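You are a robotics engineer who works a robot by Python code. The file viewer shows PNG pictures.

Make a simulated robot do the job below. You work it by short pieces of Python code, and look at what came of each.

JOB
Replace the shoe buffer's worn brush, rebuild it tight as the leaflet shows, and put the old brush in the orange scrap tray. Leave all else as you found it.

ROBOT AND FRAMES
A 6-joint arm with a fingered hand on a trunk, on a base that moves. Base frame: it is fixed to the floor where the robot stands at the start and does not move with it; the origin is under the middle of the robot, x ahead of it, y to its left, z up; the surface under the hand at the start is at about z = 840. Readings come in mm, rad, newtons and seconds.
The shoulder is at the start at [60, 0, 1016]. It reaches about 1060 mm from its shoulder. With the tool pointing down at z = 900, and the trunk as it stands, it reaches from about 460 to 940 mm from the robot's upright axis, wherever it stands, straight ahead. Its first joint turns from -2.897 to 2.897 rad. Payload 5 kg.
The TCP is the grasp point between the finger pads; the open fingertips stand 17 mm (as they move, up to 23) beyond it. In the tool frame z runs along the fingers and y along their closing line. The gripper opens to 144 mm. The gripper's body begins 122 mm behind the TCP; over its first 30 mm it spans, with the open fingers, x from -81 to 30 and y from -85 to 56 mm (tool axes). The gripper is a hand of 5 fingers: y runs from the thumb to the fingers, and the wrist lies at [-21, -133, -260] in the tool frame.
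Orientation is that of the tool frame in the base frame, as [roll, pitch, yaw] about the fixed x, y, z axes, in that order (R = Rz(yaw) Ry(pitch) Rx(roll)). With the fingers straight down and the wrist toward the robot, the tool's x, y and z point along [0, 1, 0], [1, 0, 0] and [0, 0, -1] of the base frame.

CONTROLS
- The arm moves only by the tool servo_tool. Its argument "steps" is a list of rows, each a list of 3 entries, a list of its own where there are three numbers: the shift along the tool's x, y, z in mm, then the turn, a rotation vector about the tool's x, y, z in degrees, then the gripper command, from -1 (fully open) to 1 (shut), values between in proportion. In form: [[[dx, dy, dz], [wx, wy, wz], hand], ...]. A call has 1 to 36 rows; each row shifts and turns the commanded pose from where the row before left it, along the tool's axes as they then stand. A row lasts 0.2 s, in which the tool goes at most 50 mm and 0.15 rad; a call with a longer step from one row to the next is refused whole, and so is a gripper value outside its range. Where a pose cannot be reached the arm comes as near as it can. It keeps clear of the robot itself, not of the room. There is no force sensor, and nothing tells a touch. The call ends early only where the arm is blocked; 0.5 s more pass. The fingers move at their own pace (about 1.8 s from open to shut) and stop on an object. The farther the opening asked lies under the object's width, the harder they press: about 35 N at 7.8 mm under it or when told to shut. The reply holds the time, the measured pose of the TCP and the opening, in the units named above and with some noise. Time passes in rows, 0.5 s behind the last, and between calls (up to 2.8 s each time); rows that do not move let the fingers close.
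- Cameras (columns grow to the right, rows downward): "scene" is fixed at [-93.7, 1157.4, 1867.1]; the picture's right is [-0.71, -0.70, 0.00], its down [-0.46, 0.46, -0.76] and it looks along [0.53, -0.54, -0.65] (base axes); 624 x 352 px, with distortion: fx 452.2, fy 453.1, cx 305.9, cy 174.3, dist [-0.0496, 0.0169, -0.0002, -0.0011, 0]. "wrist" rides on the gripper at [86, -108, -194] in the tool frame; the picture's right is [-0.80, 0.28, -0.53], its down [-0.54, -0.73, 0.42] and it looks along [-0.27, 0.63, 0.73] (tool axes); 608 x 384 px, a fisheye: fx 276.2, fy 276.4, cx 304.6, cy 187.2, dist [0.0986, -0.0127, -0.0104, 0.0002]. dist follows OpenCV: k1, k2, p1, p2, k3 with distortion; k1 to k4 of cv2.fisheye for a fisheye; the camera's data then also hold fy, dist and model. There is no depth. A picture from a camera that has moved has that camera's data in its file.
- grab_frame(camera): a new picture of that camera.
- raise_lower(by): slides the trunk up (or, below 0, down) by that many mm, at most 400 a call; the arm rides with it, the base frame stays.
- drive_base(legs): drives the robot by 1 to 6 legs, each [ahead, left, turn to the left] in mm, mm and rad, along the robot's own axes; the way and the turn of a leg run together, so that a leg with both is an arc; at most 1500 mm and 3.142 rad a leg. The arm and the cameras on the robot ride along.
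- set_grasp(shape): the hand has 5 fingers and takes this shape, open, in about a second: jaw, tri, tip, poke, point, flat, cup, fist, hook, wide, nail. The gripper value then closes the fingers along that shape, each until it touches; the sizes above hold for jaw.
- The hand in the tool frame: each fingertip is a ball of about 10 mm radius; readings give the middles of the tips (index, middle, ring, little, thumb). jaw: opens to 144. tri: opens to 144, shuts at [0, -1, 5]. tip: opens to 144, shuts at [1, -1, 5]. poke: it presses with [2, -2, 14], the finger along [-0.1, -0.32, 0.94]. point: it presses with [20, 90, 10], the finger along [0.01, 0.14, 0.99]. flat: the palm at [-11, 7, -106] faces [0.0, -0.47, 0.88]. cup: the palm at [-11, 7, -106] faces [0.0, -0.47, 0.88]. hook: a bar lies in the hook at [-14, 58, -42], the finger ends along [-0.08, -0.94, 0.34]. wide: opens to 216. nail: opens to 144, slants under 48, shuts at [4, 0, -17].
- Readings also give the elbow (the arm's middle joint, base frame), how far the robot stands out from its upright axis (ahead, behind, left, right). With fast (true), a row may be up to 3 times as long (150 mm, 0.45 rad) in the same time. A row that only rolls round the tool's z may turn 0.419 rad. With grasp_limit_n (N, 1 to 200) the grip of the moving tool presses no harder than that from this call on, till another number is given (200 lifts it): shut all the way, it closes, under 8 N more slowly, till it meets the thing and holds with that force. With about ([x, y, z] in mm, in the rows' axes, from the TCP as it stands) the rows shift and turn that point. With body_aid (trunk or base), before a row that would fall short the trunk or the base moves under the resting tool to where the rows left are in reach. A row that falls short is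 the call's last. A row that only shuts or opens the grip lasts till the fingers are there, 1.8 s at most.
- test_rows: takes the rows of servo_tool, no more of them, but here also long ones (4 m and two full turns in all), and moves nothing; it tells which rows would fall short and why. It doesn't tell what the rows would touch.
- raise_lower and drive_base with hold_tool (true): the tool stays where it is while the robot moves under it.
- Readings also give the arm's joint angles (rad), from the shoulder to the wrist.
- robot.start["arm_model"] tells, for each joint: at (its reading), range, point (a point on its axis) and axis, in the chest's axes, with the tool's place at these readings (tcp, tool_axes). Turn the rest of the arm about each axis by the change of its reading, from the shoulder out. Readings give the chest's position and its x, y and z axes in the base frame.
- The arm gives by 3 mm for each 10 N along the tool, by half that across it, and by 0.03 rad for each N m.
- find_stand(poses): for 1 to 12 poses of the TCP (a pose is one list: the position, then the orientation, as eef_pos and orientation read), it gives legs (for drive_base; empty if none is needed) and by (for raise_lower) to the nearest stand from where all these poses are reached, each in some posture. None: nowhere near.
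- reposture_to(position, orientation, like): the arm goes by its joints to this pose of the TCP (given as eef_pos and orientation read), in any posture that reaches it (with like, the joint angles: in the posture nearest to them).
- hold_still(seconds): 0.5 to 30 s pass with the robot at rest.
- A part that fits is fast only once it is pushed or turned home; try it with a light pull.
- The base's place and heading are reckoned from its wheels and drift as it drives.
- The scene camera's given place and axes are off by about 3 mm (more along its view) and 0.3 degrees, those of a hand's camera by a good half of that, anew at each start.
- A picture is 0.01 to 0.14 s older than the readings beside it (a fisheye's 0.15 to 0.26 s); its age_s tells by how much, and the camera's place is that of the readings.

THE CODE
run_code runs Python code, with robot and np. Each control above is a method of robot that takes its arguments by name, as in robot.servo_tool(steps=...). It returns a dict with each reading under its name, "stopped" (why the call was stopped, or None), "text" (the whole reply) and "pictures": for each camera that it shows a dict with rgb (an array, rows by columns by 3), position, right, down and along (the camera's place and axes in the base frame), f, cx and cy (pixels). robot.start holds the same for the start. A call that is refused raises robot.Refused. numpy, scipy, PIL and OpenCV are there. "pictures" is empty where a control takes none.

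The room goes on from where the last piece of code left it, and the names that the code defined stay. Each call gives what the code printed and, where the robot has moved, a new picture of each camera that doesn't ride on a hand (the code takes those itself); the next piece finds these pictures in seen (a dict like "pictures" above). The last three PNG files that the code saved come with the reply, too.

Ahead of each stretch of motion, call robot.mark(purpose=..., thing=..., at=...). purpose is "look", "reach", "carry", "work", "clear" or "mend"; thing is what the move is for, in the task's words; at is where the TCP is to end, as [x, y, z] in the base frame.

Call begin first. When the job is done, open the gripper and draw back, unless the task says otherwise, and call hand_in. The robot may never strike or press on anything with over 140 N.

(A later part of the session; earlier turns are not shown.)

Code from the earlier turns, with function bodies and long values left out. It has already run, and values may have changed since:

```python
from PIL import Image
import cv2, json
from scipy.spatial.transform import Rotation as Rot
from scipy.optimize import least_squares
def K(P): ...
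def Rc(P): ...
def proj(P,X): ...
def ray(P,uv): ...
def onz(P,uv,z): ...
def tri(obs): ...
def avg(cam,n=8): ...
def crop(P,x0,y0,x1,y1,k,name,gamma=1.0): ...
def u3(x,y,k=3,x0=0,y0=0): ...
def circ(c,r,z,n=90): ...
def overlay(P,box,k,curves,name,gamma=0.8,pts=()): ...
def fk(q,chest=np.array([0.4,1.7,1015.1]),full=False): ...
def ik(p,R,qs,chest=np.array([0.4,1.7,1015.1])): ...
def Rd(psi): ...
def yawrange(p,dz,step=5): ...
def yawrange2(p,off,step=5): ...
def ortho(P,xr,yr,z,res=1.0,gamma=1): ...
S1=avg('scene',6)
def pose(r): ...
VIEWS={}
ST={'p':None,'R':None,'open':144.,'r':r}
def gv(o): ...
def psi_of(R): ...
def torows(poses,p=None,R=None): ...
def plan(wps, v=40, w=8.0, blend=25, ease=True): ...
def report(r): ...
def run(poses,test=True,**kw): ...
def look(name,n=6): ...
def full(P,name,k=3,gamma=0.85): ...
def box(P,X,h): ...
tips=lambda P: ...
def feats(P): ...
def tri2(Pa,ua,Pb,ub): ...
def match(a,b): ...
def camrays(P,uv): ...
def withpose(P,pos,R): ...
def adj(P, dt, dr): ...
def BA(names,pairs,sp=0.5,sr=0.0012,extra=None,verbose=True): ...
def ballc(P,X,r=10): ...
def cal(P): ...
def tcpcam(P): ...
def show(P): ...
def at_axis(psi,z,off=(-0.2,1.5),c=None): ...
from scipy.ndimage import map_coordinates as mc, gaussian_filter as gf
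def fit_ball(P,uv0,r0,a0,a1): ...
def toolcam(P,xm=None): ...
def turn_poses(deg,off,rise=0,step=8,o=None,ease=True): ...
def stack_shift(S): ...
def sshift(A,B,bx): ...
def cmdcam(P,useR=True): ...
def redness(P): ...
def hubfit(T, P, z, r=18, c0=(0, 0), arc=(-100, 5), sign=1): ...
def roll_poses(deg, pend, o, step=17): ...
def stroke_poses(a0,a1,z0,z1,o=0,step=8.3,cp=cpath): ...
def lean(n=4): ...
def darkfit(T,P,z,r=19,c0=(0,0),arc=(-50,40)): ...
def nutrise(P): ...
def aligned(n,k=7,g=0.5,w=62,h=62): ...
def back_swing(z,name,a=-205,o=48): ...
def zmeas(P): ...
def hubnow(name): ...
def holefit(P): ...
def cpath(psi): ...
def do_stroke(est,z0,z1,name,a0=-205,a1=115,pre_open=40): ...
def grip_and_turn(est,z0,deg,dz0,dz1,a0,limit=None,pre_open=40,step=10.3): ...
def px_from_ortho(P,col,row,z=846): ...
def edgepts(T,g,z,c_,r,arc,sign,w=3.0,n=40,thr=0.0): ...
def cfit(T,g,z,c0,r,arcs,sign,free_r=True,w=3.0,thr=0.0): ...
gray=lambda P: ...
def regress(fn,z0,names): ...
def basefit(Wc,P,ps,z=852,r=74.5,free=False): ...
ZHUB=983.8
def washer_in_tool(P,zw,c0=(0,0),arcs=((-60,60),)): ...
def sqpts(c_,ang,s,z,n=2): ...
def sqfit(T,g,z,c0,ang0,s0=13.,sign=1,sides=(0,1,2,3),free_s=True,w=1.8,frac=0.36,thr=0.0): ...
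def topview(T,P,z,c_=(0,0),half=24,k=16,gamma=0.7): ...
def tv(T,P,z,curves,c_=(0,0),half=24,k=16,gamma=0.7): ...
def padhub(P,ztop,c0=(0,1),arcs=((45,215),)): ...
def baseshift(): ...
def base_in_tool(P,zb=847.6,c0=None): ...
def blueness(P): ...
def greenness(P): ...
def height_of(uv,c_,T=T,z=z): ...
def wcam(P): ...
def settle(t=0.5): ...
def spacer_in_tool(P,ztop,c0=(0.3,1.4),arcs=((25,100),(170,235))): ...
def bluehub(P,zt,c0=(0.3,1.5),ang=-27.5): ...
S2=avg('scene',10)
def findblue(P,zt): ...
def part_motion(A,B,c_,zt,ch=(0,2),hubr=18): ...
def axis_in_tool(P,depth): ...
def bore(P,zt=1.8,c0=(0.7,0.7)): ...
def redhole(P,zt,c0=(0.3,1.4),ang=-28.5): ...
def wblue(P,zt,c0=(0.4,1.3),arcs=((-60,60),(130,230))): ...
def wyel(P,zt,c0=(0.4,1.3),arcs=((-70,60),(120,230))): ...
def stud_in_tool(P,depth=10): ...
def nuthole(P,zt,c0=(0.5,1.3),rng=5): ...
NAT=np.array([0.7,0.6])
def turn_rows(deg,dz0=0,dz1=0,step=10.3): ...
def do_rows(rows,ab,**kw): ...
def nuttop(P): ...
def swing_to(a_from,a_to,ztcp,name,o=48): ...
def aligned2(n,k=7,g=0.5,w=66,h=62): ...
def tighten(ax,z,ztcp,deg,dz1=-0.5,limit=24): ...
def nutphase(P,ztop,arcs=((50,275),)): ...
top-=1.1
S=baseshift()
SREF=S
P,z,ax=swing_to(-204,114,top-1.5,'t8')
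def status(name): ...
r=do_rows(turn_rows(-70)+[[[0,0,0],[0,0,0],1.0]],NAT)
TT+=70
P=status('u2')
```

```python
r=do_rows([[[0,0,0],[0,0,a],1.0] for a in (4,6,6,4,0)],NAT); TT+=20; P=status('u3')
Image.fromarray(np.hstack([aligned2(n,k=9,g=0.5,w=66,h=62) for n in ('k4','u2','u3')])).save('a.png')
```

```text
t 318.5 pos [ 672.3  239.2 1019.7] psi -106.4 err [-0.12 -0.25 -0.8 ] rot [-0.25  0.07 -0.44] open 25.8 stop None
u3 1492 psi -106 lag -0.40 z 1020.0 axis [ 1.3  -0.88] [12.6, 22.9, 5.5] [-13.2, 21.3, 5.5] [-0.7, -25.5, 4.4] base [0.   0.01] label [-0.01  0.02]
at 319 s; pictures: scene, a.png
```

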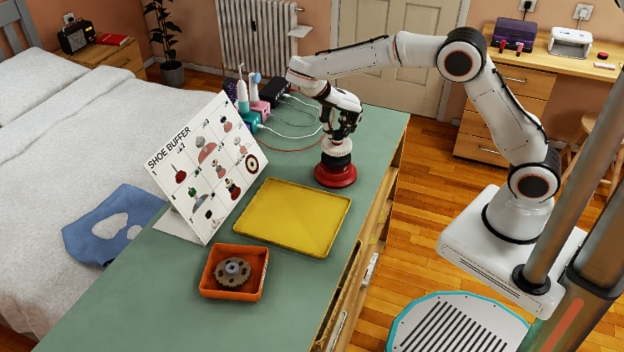

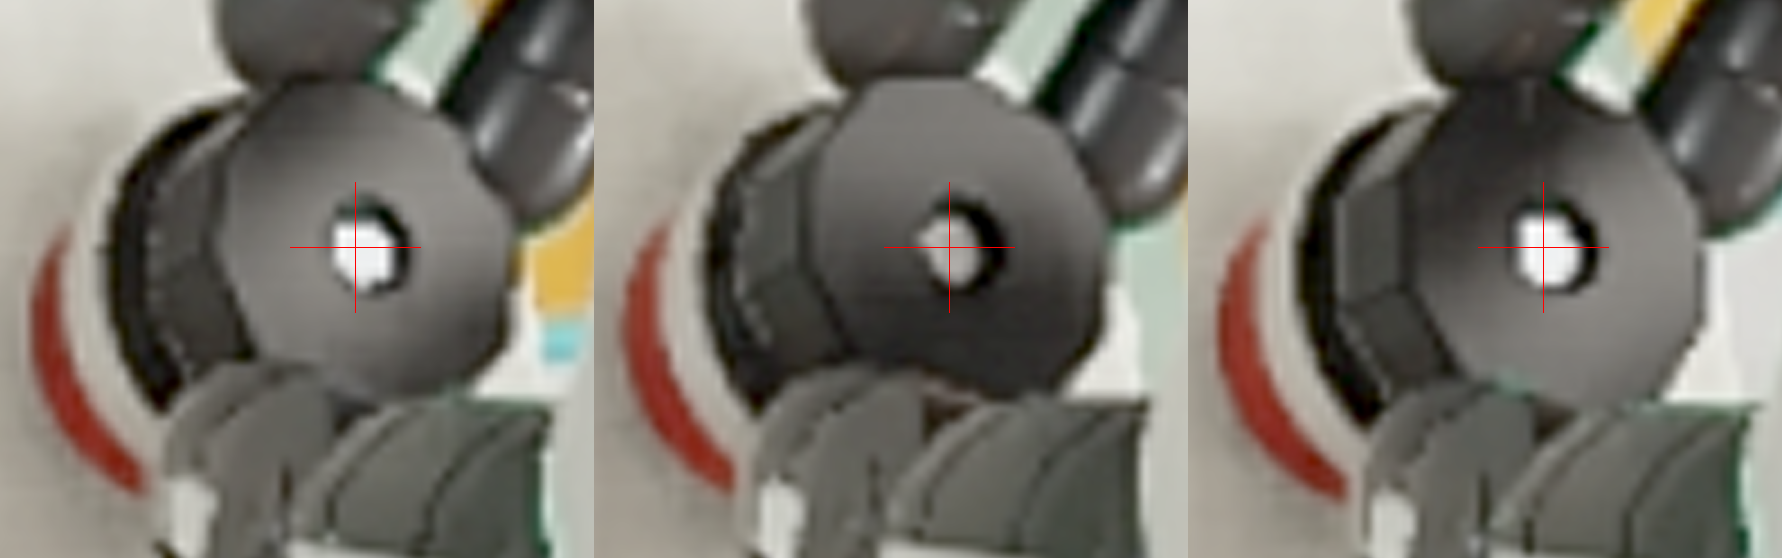

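```python
def facet_view(n,ztop=1021.8):
    P=VIEWS[n]; T=toolcam(P); zt_=zmeas(P)-ztop; c_=nuthole(P,zt_,c0=(0.7,0.6),rng=3)[0]
    im,f=topview(T,P,zt_,c_,half=22,k=10,gamma=0.5); ps=psi_of(pose(P['r'])[1])
    for a in range(0,360,10):
        t=np.radians(ps+90-a); d=np.array([np.cos(t),np.sin(t)]); q=f([c_+19.5*d,c_+(22 if a%30==0 else 20.7)*d]); cv2.line(im,tuple(q[0]),tuple(q[1]),(0,255,255),1,cv2.LINE_AA,4)
    M=cv2.getRotationMatrix2D((220,220),ps,1); return cv2.warpAffine(im,M,(440,440),flags=cv2.INTER_CUBIC)
r=do_rows([[[0,0,0],[0,0,0],1.0]]*2+[[[0,0,0],[0,0,a],1.0] for a in (3,5,5,5,2,0)],NAT,grasp_limit_n=30); TT+=20; P=status('u4')
Image.fromarray(np.hstack([facet_view(n) for n in ('u1','u2','u3','u4')])).save('a.png')
```

```text
t 320.5 pos [ 672.8  239.5 1019.6] psi -126.2 err [ 0.08 -0.07 -0.9 ] rot [ 0.04 -0.1  -0.15] open 22.6 stop None
u4 1512 psi -126 lag -0.09 z 1020.3 axis [ 2.22 -1.84] [12.1, 21.9, 6.0] [-12.1, 19.8, 4.4] [-2.4, -24.6, 3.6] base [-0.02  0.02] label [-0.01  0.02]
at 320 s; pictures: scene, a.png
```

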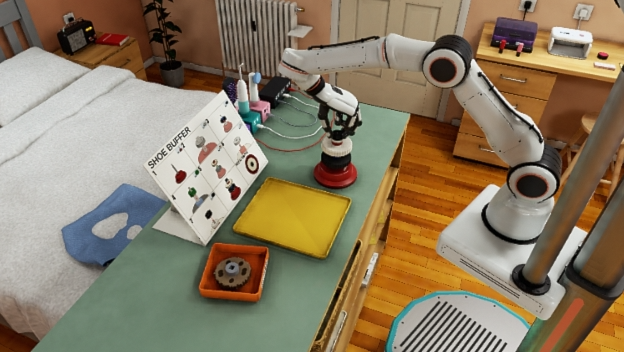

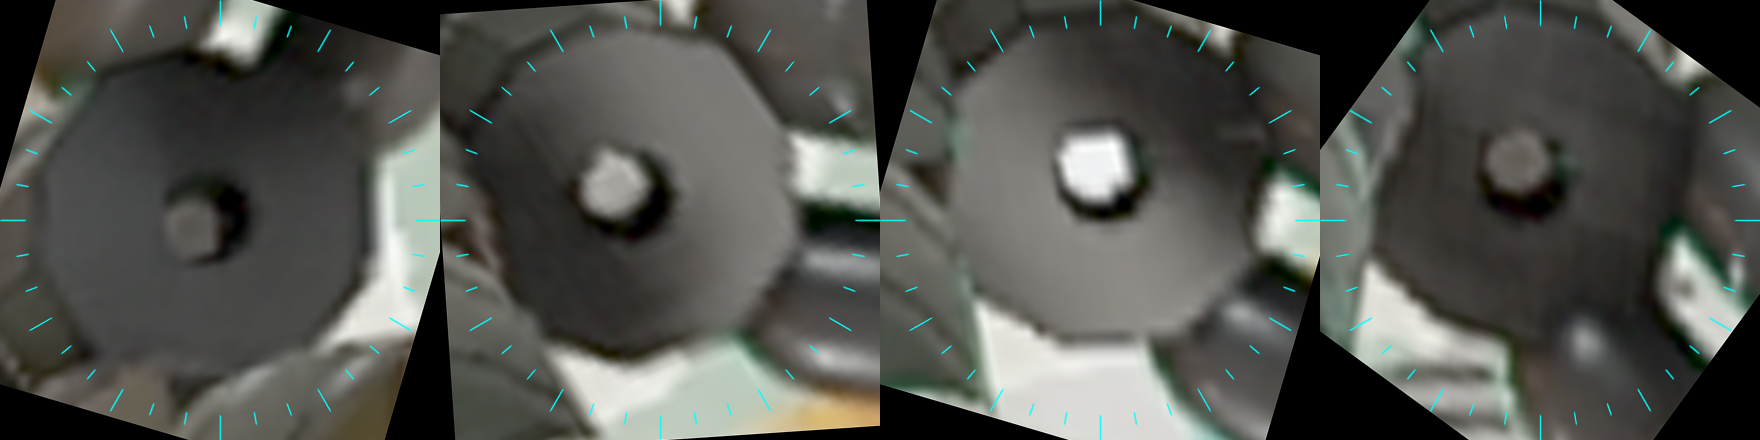

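```python
r=do_rows([[[0.4,-0.7,0],[0,0,3],1.0],[[0.3,-0.6,0],[0,0,5],1.0]]+[[[0,0,0],[0,0,a],1.0] for a in (5,5,2,0,0)],NAT); TT+=20; P=status('u5')
def facet_view(n,ztop=1021.8,k=11):
    P=VIEWS[n]; T=toolcam(P); z=zmeas(P); zt_=z-ztop; c_=hubfit(T,P,z-ZHUB,r=17.4,c0=axis_in_tool(P,5),arc=(-85,10))[0]
    im,f=topview(T,P,zt_,c_,half=27,k=k,gamma=0.45); ps=psi_of(pose(P['r'])[1]); h=27*k
    M=cv2.getRotationMatrix2D((h,h),ps,1); return cv2.warpAffine(im,M,(2*h,2*h),flags=cv2.INTER_CUBIC)
Image.fromarray(np.vstack([np.hstack([facet_view(n) for n in ('u3','u4','u5')]),np.hstack([aligned2(n,k=9,g=0.42,w=66,h=56) for n in ('u3','u4','u5')])])).save('a.png')
```

```text
t 322.0 pos [ 674.8  240.9 1021.5] psi -146.0 err [0.42 0.7  1.  ] rot [ 0.06  0.22 -0.04] open 22.1 stop None
u5 1532 psi -146 lag 0.03 z 1020.8 axis [1.83 0.37] [12.1, 22.7, 6.4] [-12.4, 20.6, 4.8] [-0.9, -23.1, 3.7] base [-0.02  0.02] label [-0.01  0.02]
at 322 s; pictures: scene, a.png
```

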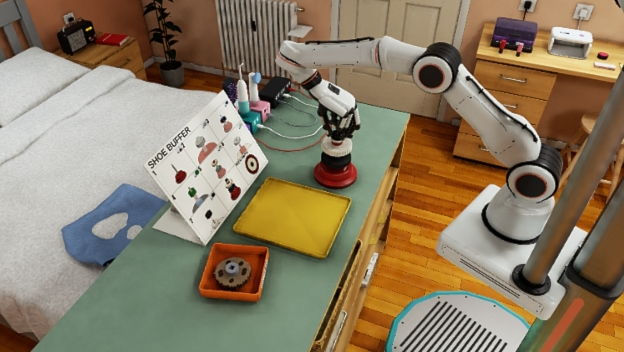

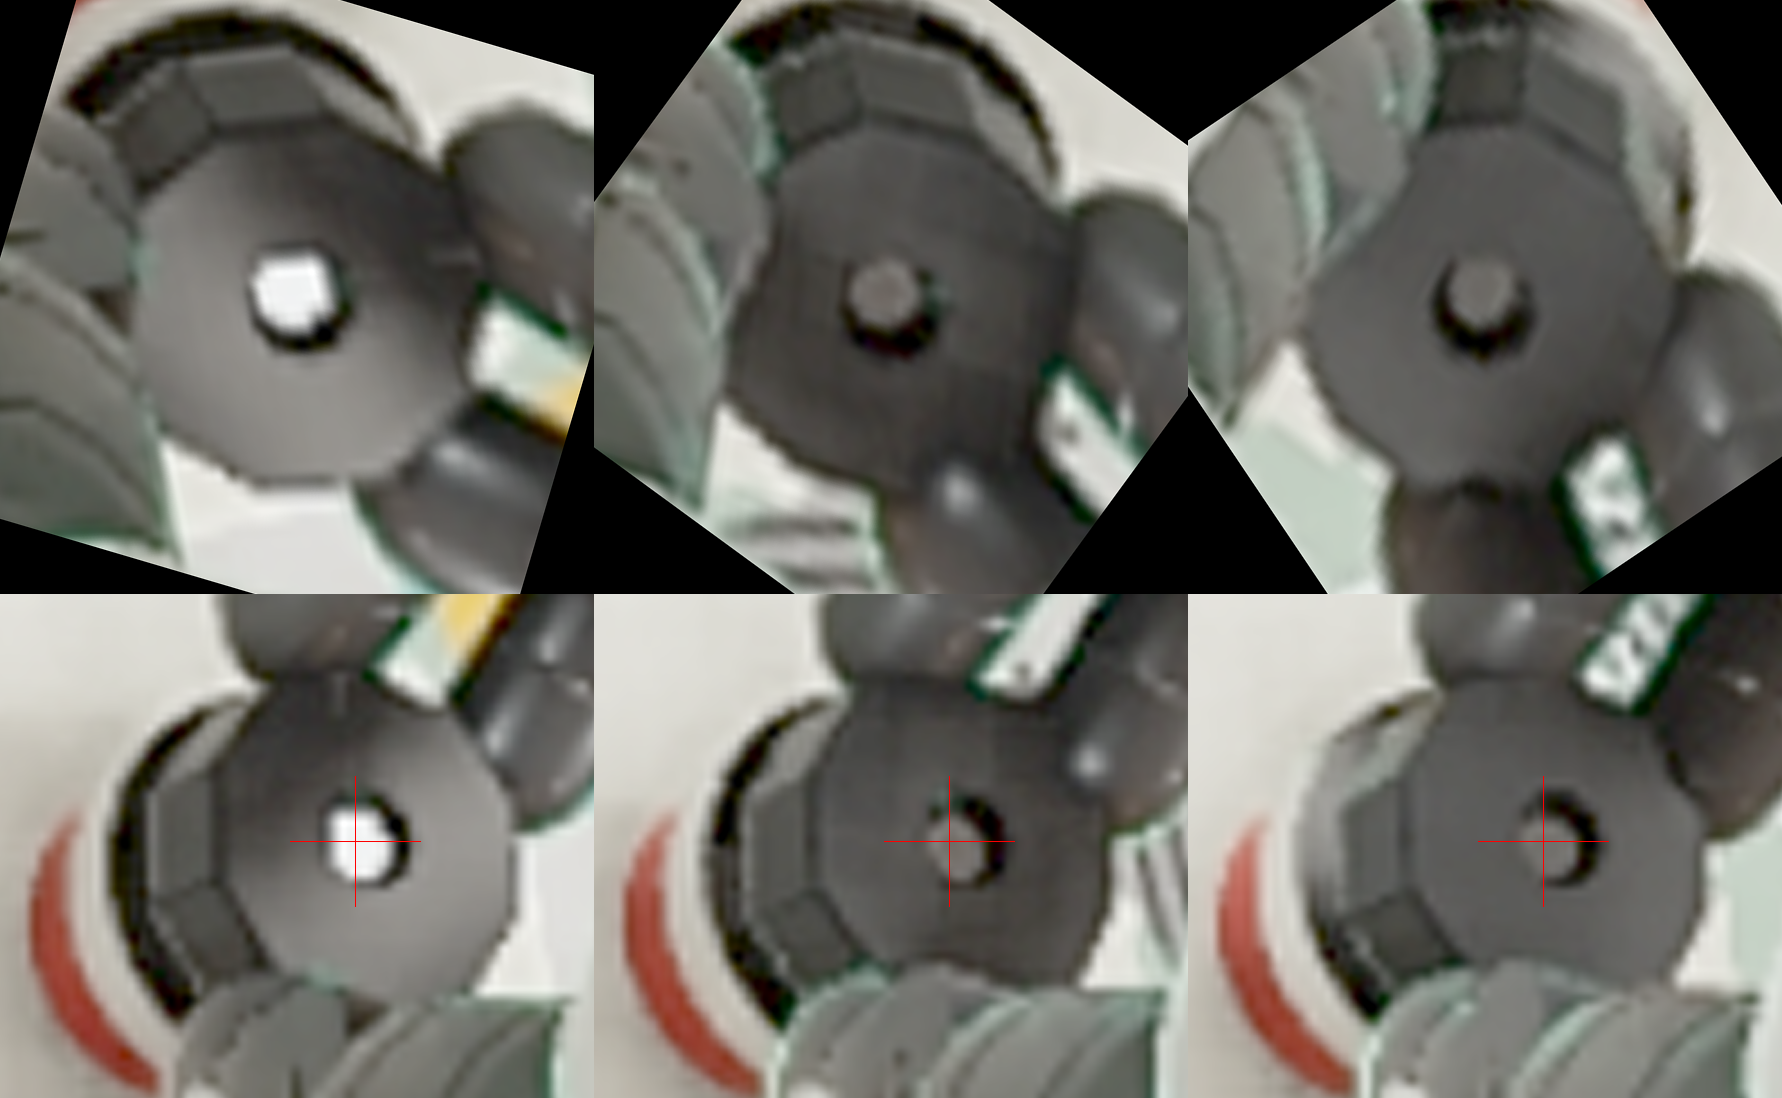

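```python
r=do_rows([[[0,0,0],[0,0,a],1.0] for a in (3,6,6,6,3,0,0)],NAT); TT+=24; P=status('u6')
Image.fromarray(np.hstack([aligned2(n,k=9,g=0.42,w=66,h=56) for n in ('u4','u5','u6')])).save('a.png')
```

```text
t 323.6 pos [ 676.1  240.2 1022. ] psi -169.8 err [1.35 0.12 1.5 ] rot [-0.3   0.39  0.24] open 22.6 stop None
u6 1556 psi -170 lag 0.27 z 1020.8 axis [2.38 1.05] [11.4, 22.2, 6.4] [-13.7, 21.1, 4.9] [-0.9, -23.1, 3.7] base [-0.02  0.01] label [-0.02  0.02]
at 324 s; pictures: scene, a.png
```

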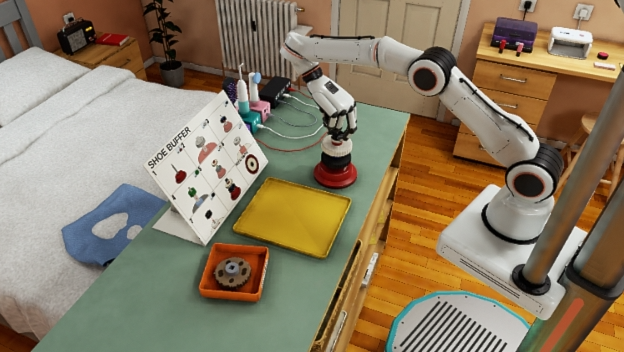

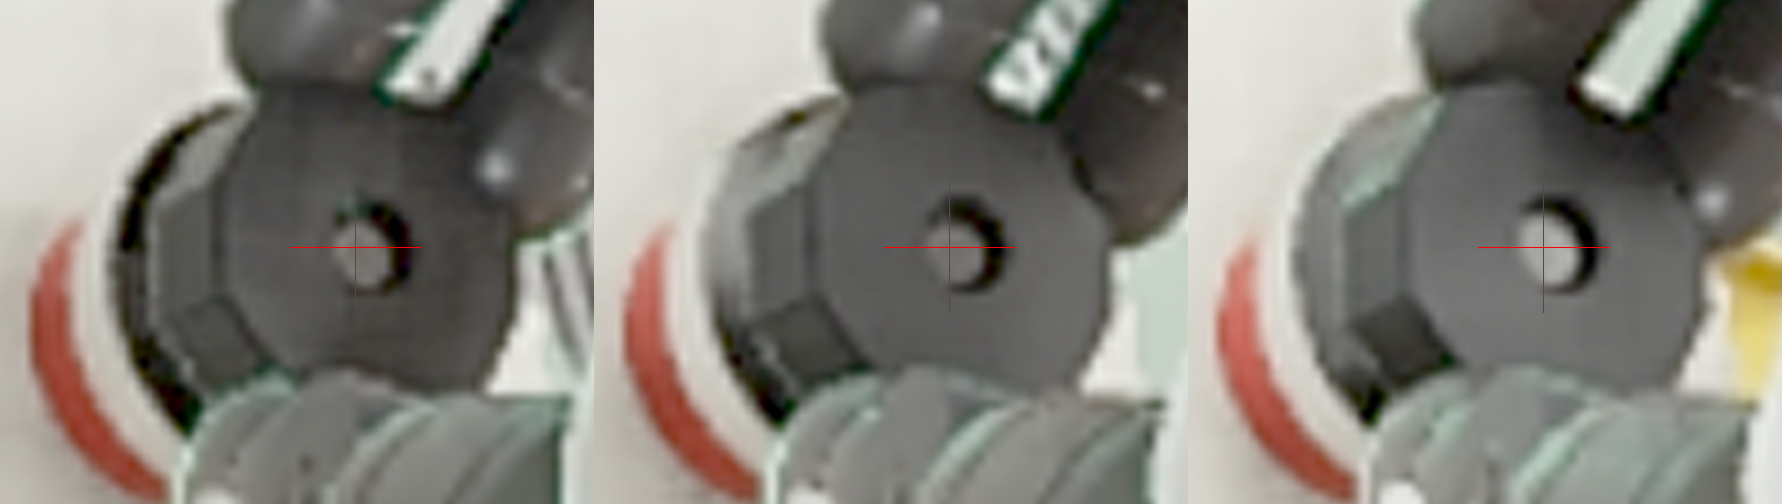

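```python
r=do_rows([[[0.5,0.2,0],[0,0,3],1.0],[[0.4,0,0],[0,0,6],1.0]]+[[[0,0,0],[0,0,a],1.0] for a in (7,7,6,3,0,0)],NAT); TT+=32; P=status('u7')
Image.fromarray(np.hstack([aligned2(n,k=9,g=0.42,w=66,h=56) for n in ('t7','u6','u7')])).save('a.png')
```

```text
t 325.5 pos [ 675.1  239.9 1020.2] psi 158.4 err [ 0.07  1.11 -0.3 ] rot [0.14 0.04 0.45] open 21.7 stop None
u7 1588 psi 158 lag 0.51 z 1019.9 axis [1.95 0.31] [11.4, 22.2, 6.4] [-13.7, 21.1, 4.9] [-1.6, -23.5, 4.6] base [-0.02  0.01] label [-0.02  0.02]
at 325 s; pictures: scene, a.png
```

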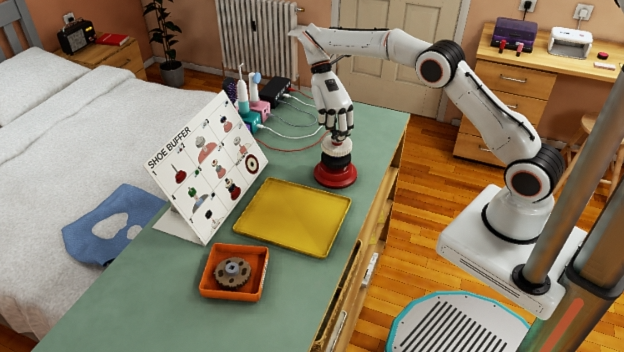

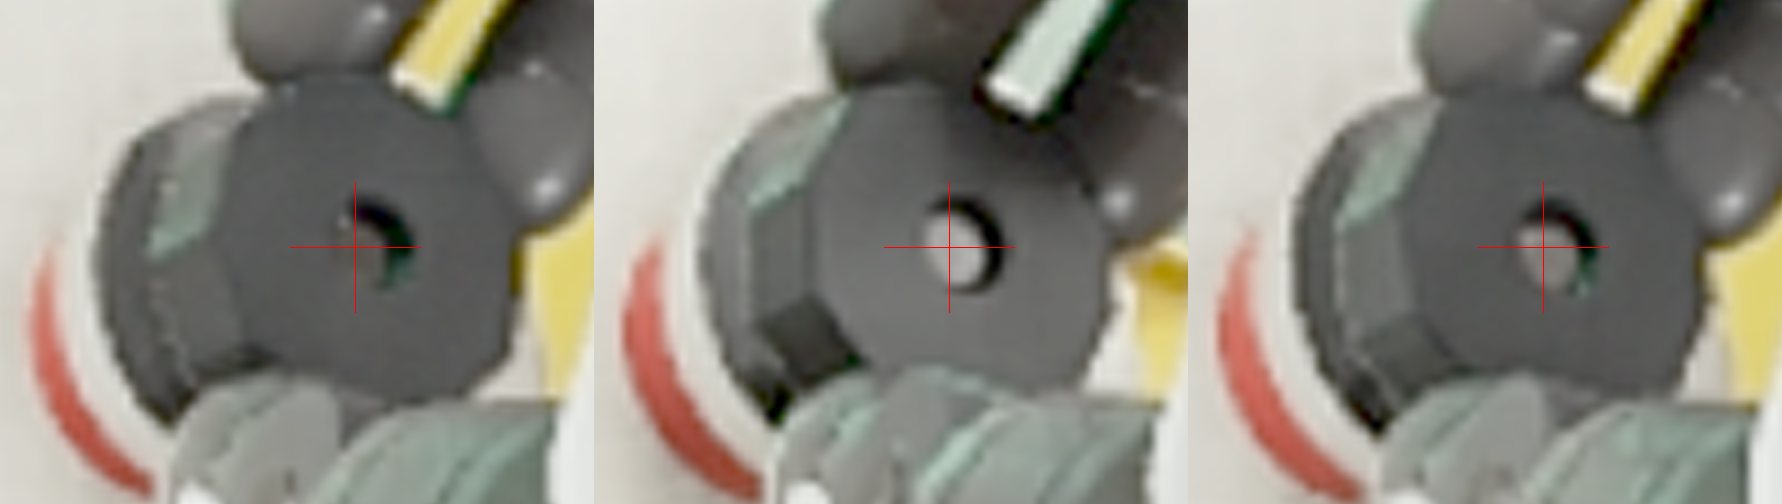

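```python
r=run([(ST['p'],ST['R'],46)]); P=status('u8'); print(nutphase(P,1021.8),nuttop(P))
c_=ST['p']+ST['R']@np.r_[NAT,0]; R=Rd(-130); p=c_-R@np.r_[NAT,0]+[0,0,0.7]
r=run(roll_poses(72,p,46,step=14)+[(p,R,46)]*2)
P=status('u9'); z=zmeas(P); ax=stud_in_tool(P,3); print(ax,nutphase(P,1021.8))
```

```text
t 327.2 pos [ 675.5  237.8 1021.2] psi 157.6 err [ 0.47 -0.99  0.7 ] rot [-0.07 -0.01 -0.41] open 46.5 stop None
u8 1588 psi 158 lag -0.41 z 1020.7 axis [0.94 0.44] [12.4, 32.6, 6.4] [-13.3, 32.5, 5.1] [-0.3, -33.8, 4.2] base [-0.03  0.02] label [-0.02  0.02]
(8.3, 0.26, 94) (1025.4, 5.2, -0.3)
t 328.9 pos [ 675.7  238.3 1021.3] psi -130.2 err [ 1.63 -0.97  0.1 ] rot [ 0.05  0.11 -0.22] open 46.5 stop None
u9 1588 psi -130 lag -0.19 z 1021.3 axis [ 0.16 -1.29] [12.4, 32.6, 6.4] [-13.3, 32.5, 5.1] [-0.3, -33.8, 4.2] base [-0.01  0.01] label [-0.02  0.02]
   by base [ 0.15 -1.29] by hub [-0.17 -0.6 ] (25, 0.18)
[-0.01 -0.94] (12.1, 0.4, 81)
at 329 s; pictures: scene
```

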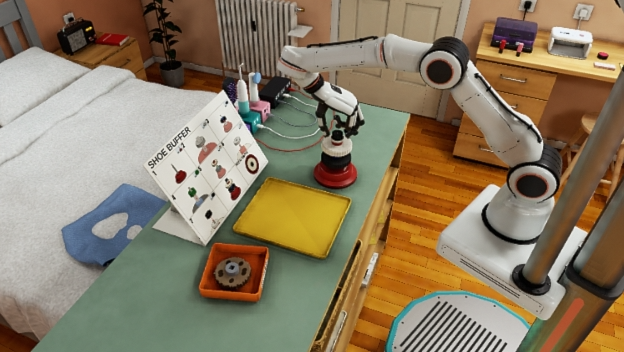

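```python
d=np.r_[0.7*(ax-NAT),z-1020.8]
rows=[[list(map(float,d)),[0,0,0],gv(40)],[[0,0,0],[0,0,0],1.0],[[0,0,0],[0,0,0],1.0]]
r=do_rows(rows,NAT,grasp_limit_n=35); P=status('u10')
r=do_rows([[[0,0,0],[0,0,a],1.0] for a in (3,5,5,5,5,2,0,0)],NAT); TT+=25; P=status('u11')
Image.fromarray(np.hstack([aligned2(n,k=9,g=0.42,w=66,h=56) for n in ('u9','u10','u11')])).save('a.png')
```

```text
t 331.0 pos [ 674.8  239.6 1020.4] psi -130.4 err [ 0.42 -0.82 -0.32] rot [ 0.01  0.07 -0.39] open 25.2 stop None
u10 1588 psi -130 lag -0.35 z 1020.9 axis [0.85 0.09] [12.8, 21.3, 6.0] [-12.7, 23.3, 4.6] [0.2, -23.8, 3.8] base [-0.01  0.01] label [ 0.01 -0.  ]
t 333.1 pos [ 676.5  238.5 1020.8] psi -154.5 err [ 1.72 -1.9   0.08] rot [-0.24  0.24  0.48] open 21.8 stop None
u11 1613 psi -155 lag 0.50 z 1020.6 axis [-1.89  0.74] [14.7, 20.8, 4.9] [-12.7, 23.3, 4.6] [-6.0, -22.0, 3.6] base [-0.02  0.02] label [-0.02  0.02]
at 333 s; pictures: scene, a.png
```

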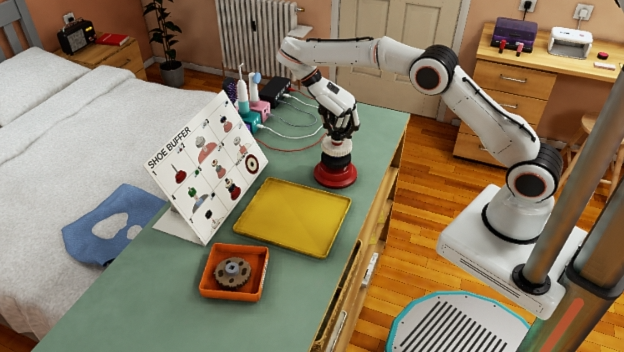

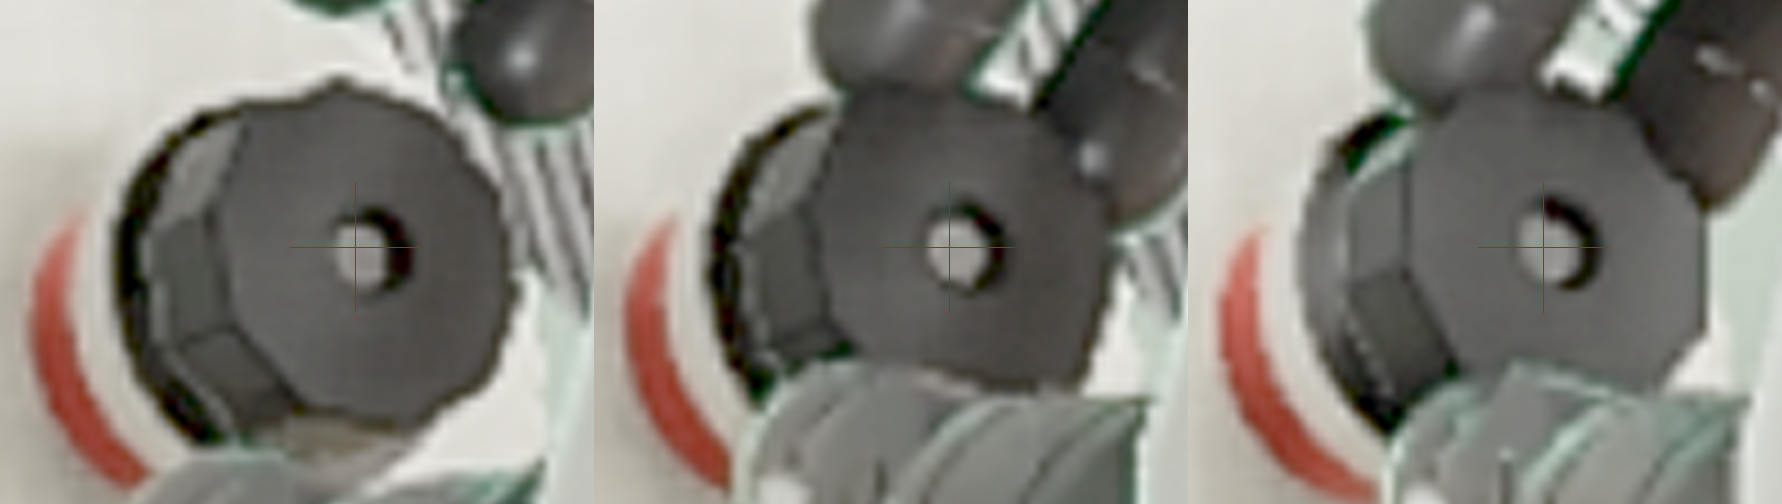

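```python
r=do_rows([[[-0.5,0,0],[0,0,3],1.0],[[-0.5,0,0],[0,0,4],1.0]]+[[[0,0,0],[0,0,a],1.0] for a in (4,4,3,0,0)],NAT); TT+=18; P=status('u12')
Image.fromarray(np.hstack([aligned2(n,k=9,g=0.42,w=66,h=56) for n in ('u11','u12')])).save('a.png')
```

```text
t 334.6 pos [ 677.3  237.5 1020.8] psi -171.6 err [ 2.66 -3.69  0.08] rot [-0.21 -0.18  1.41] open 23.3 stop None
u12 1631 psi -173 lag 1.38 z 1020.1 axis [-2.47  1.69] [14.7, 20.8, 4.9] [-13.9, 23.9, 4.8] [-3.4, -22.0, 3.1] base [0.2  0.48] label [-0.18  0.76]
at 335 s; pictures: scene, a.png
```

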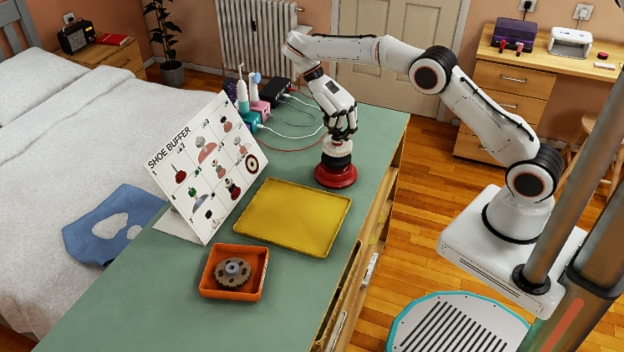

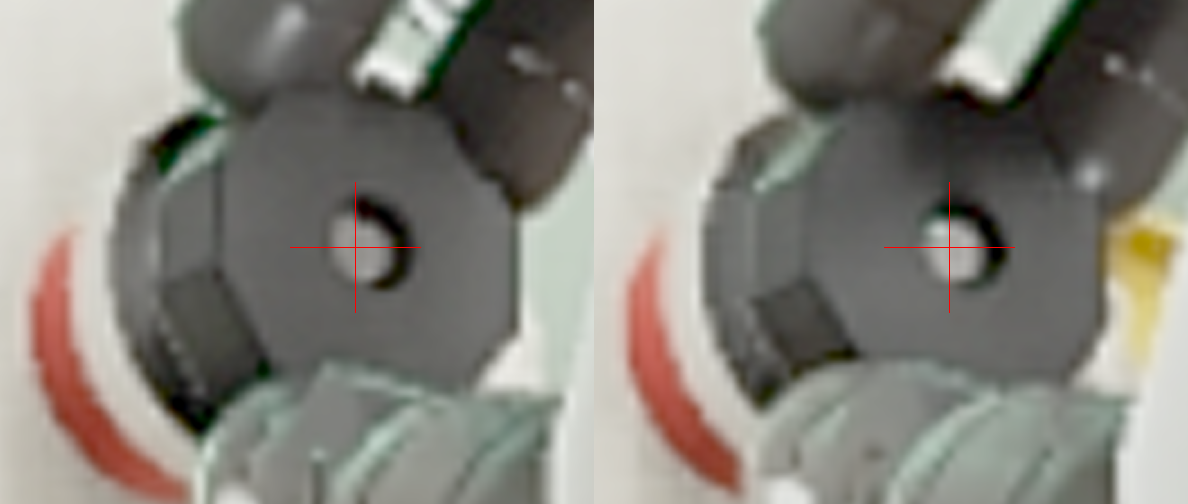

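```python
p0=ST['p'].copy(); R0=ST['R'].copy()
end=np.array([590,215,1150.])
sv=dict(ST)
ST['open']=70.
poses2=plan([(p0+[0,0,65],R0,110),(end,Rd(-135),144)])
ST.update(sv)
poses=[(p0,R0,70.)]+poses2
t=robot.test_rows(steps=torows(poses)); print(t['text'], len(poses))
if 'every row is in reach' in t['text']:
    robot.mark(purpose='clear',thing='black knob (nut) of the shoe buffer',at=end.tolist())
    r=run(poses)
    print(r['text'])
```

```text
would fall short: row 3 (row 3: joint 5 at its end (1 is at the shoulder); short by 19.0 mm and 0.0 rad; another posture of the arm reaches the last pose; with body_aid the robot looks for a place from which the rows are in reach)
fingertips at the last pose, as now bent (base frame): [[586.0, 191.0, 1145.0], [564.0, 208.0, 1145.0], [570.0, 244.0, 1243.0], [560.0, 257.0, 1250.0], [604.0, 232.0, 1147.0]] 9
at 335 s; pictures: scene
```

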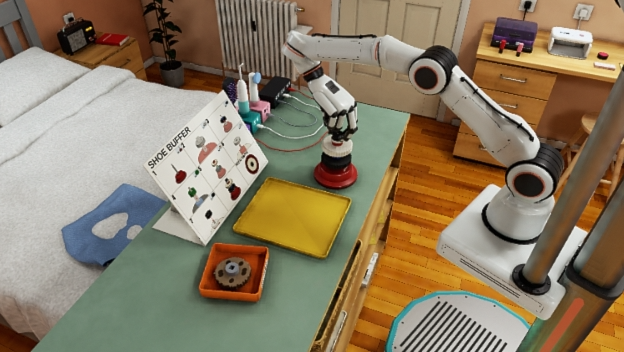

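```python
def mk(wps,op0=70.):
    sv=dict(ST); ST['open']=op0
    ps=plan(wps); ST.update(sv)
    return [(p0,R0,op0)]+ps
opts={
 'a':[(p0+[0,0,25],Rd(-165),90),(p0+[-20,-5,70],Rd(-135),120),(np.array([600,220,1140.]),Rd(-90),144)],
 'b':[(p0+[0,0,30],Rd(-150),90),(p0+[-10,0,70],Rd(-115),120),(np.array([600,220,1140.]),Rd(-80),144)],
 'c':[(p0+[0,0,60],Rd(-120),110),(np.array([610,220,1130.]),Rd(-70),144)],
 'd':[(p0+[0,0,60],Rd(-100),110),(np.array([620,220,1130.]),Rd(-60),144)],
}
for k,w in opts.items():
    ps=mk(w); t=robot.test_rows(steps=torows(ps)); print(k,len(ps),t['text'][:300])
```

```text
a 13 every row is in reach
fingertips at the last pose, as now bent (base frame): [[614.0, 199.0, 1135.0], [586.0, 196.0, 1135.0], [565.0, 226.0, 1233.0], [549.0, 228.0, 1240.0], [598.0, 242.0, 1137.0]]
b 14 every row is in reach
fingertips at the last pose, as now bent (base frame): [[618.0, 202.0, 1135.0], [591.0, 194.0, 1135.0], [564.0, 219.0, 1233.0], [548.0, 219.0, 1240.0], [594.0, 241.0, 1137.0]]
c 16 every row is in reach
fingertips at the last pose, as now bent (base frame): [[631.0, 205.0, 1125.0], [606.0, 192.0, 1125.0], [575.0, 213.0, 1223.0], [559.0, 209.0, 1230.0], [601.0, 239.0, 1127.0]]
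d 17 every row is in reach
fingertips at the last pose, as now bent (base frame): [[643.0, 209.0, 1125.0], [621.0, 192.0, 1125.0], [587.0, 207.0, 1223.0], [572.0, 200.0, 1230.0], [607.0, 237.0, 1127.0]]
at 335 s; pictures: scene
```

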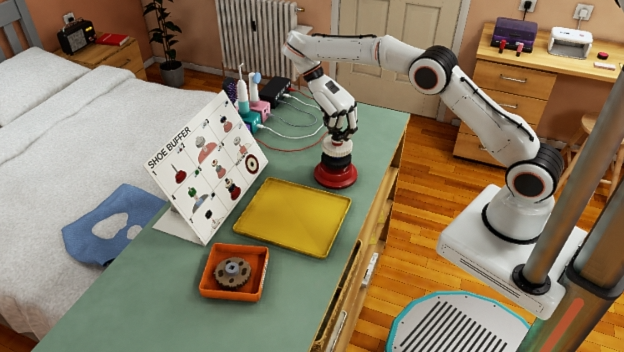

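```python
robot.mark(purpose='clear',thing='black knob (nut) of the shoe buffer',at=[600,220,1140])
r=run(mk(opts['a']))
print(r['text'])
S=avg('scene',6)
print(sshift(S1,S,(310,170,362,192)))
crop(S,290,110,390,200,8,'a.png',1.0)
crop(S1,290,110,390,200,8,'b.png',1.0)
full(S,'c.png',2)
```

```text
t 338.8 pos [ 599.7  219.1 1139.6] psi -90.2 err [-0.3 -0.9 -0.4] rot [ 0.15 -0.11 -0.23] open 137.9 stop None
clock: 338.8
eef_pos: [599.7, 219.1, 1139.6]
orientation: [-3.139, -0.002, -0.004]
opening: 137.9
shape: tri
fingertips: [[11.5, 81.3, 4.8], [-12.0, 81.9, 5.0], [-34.5, -9.9, -79.3], [-50.7, -10.5, -88.1], [-0.2, -82.5, 3.6]]
joint angles: [-0.4, 0.211, 0.0, 1.653, -1.196, 1.899, 1.454]
elbow: [204.6, 195.0, 1483.2]
joints allow a turn about the tool's z of: [2.269, -1.571]
trunk travel left (down, up): [-555.0, 35.0]
robot x, y, heading: [40.7, 150.8, 0.005]
stands out: [663.0, 319.0, 319.0, 319.0]
chest position: [43.4, 151.2, 1144.8]
chest axes: [[1.0, -0.0021, -0.0007], [0.0021, 1.0, -0.0007], [0.0007, 0.0007, 1.0]]
[0.25 0.48]
at 339 s; pictures: scene, a.png, b.png, c.png
```

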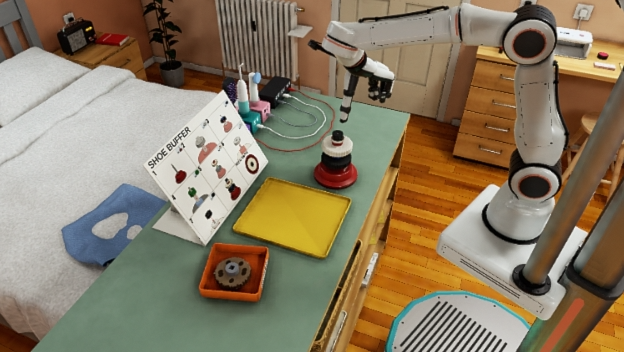

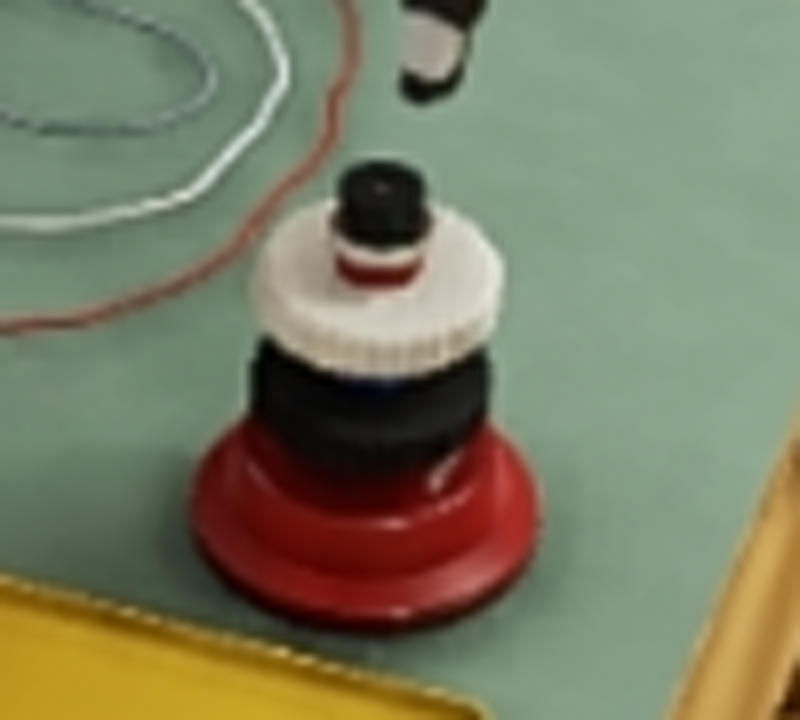

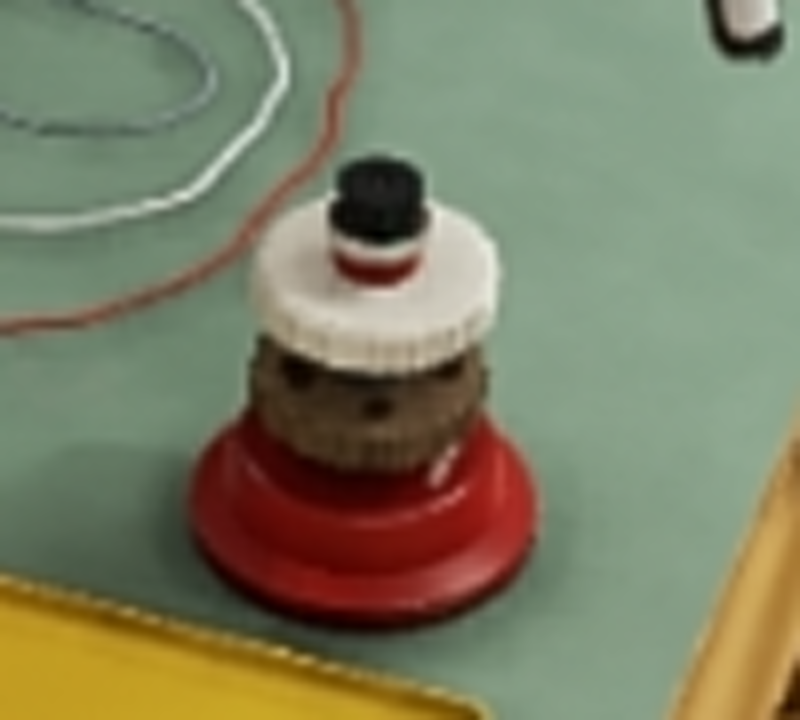

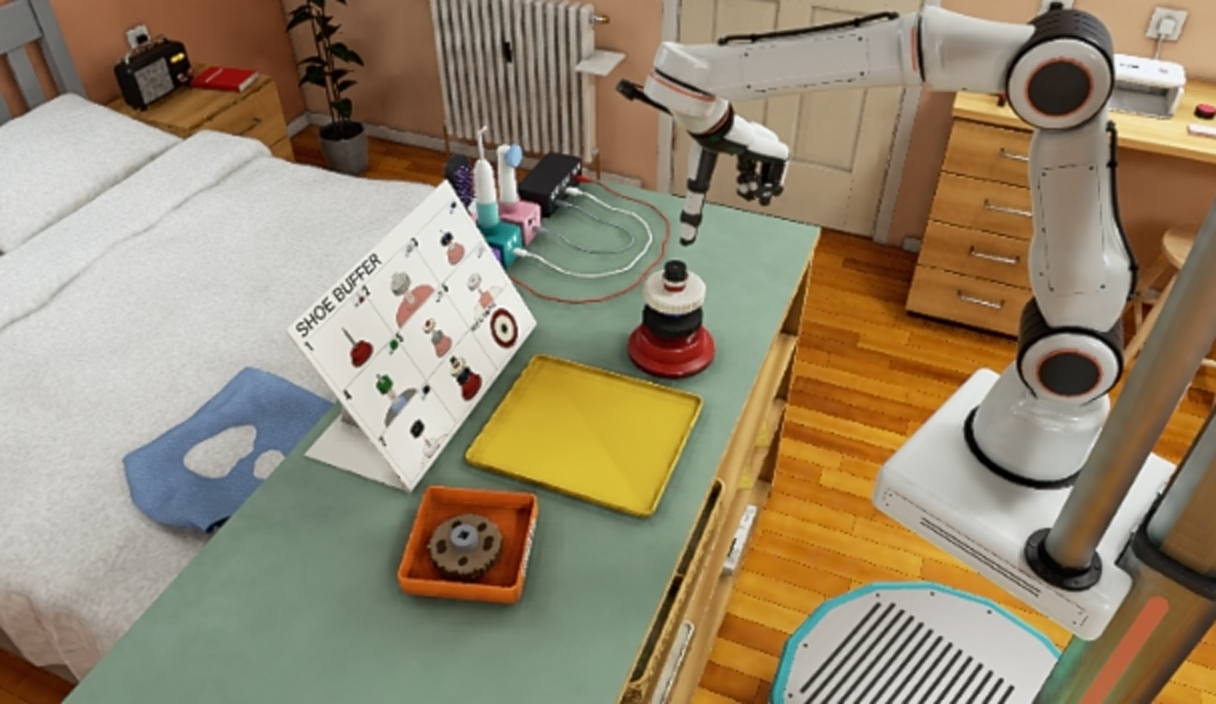

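```python
from PIL import Image
a=np.asarray(S1['rgb'],float); b=np.asarray(S['rgb'],float)
d=np.clip(np.abs(a-b).max(2)*3,0,255)
img=np.vstack([a,b,np.repeat(d[...,None],3,2)]).astype(np.uint8)
Image.fromarray(img).resize((int(624*1.5),int(352*3*1.5)),Image.LANCZOS).save('a.png')
W=avg('wrist',4); full(W,'b.png',2)
print('knob shift px',sshift(S1,S,(328,127,348,147)))
```

```text
knob shift px [0.37 0.53]
at 341 s; pictures: a.png, b.png
```

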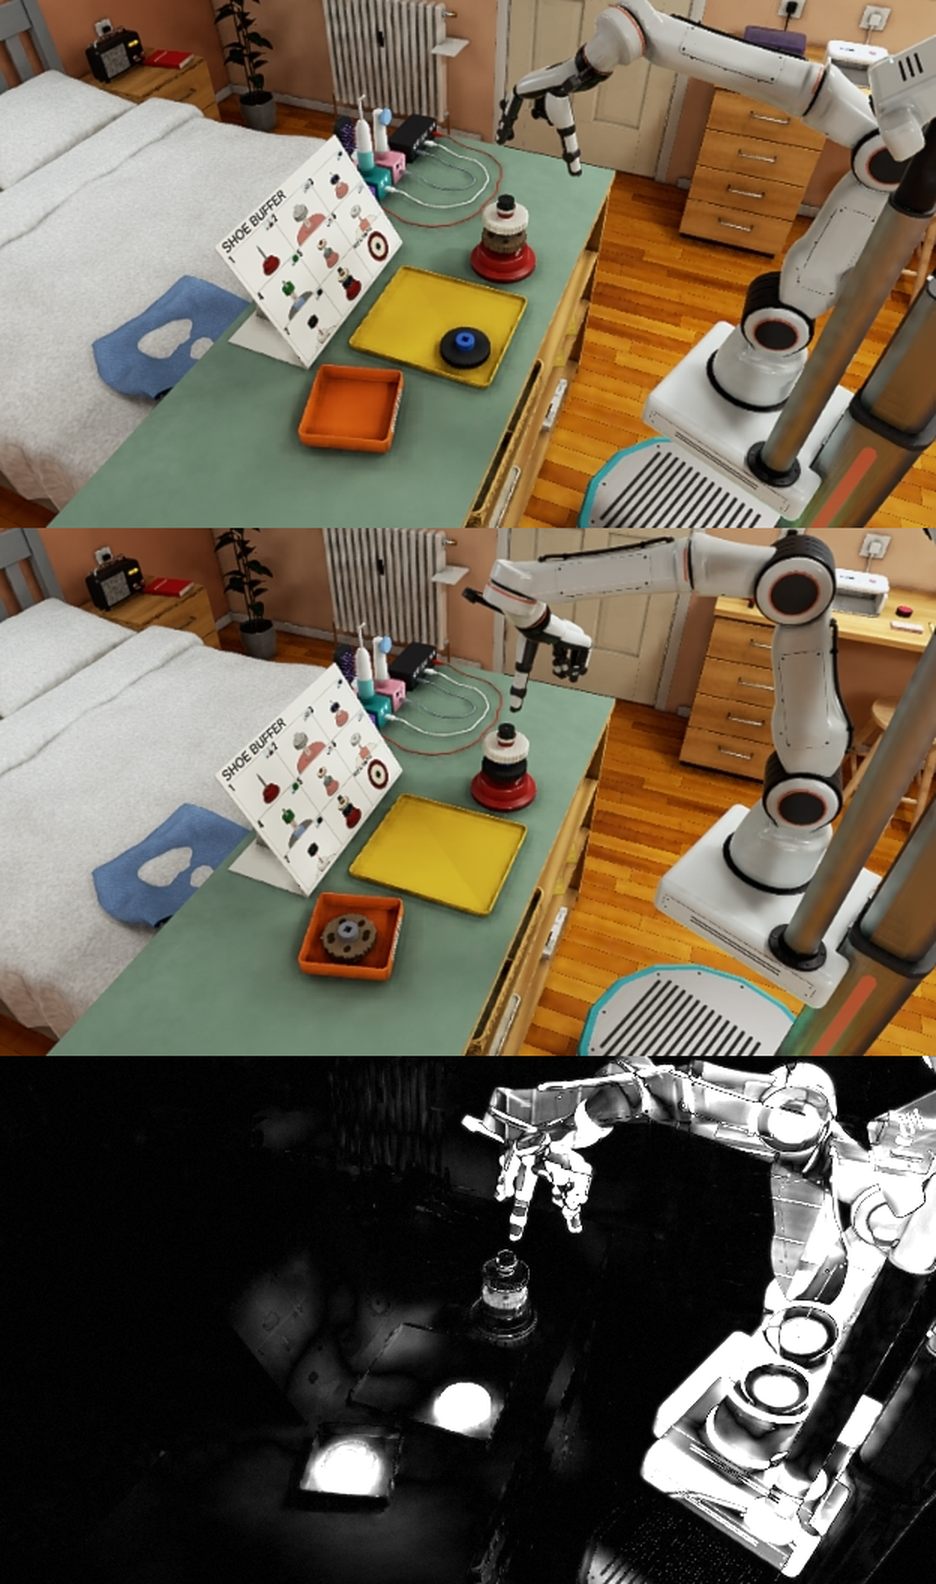

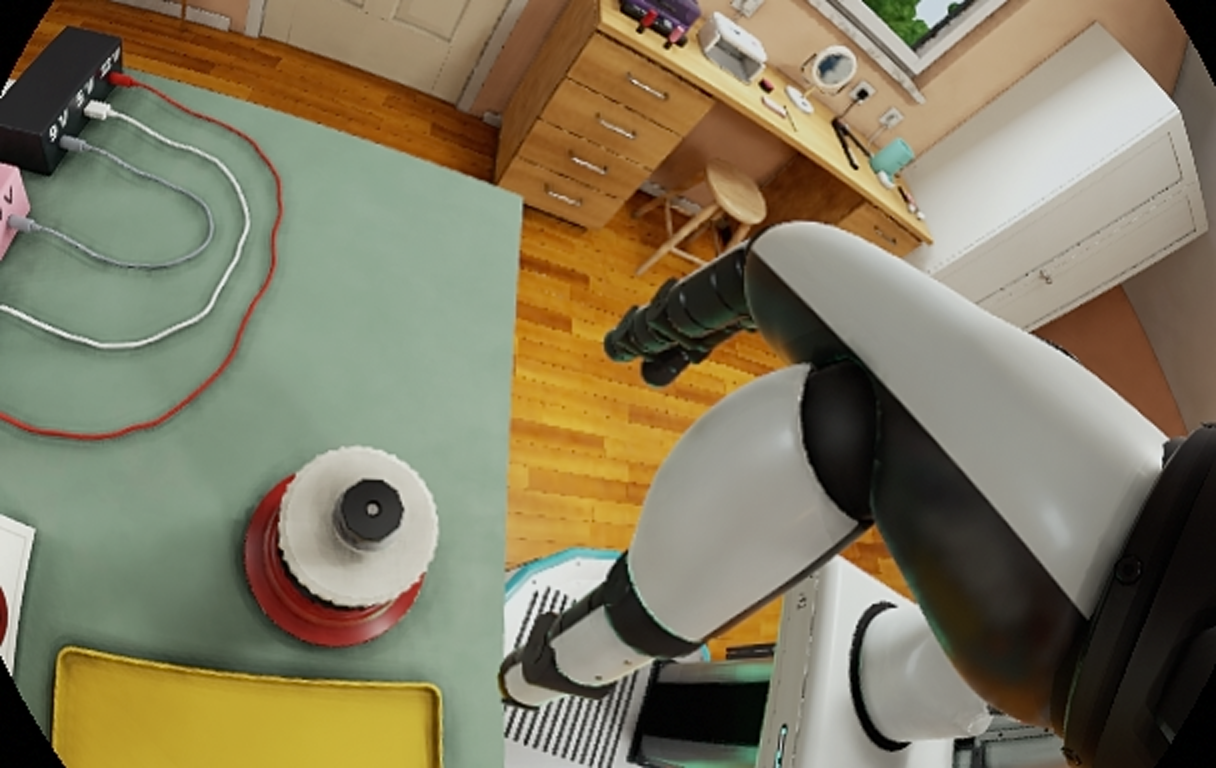

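Request:
hand_in()

```text
Handed in.
```

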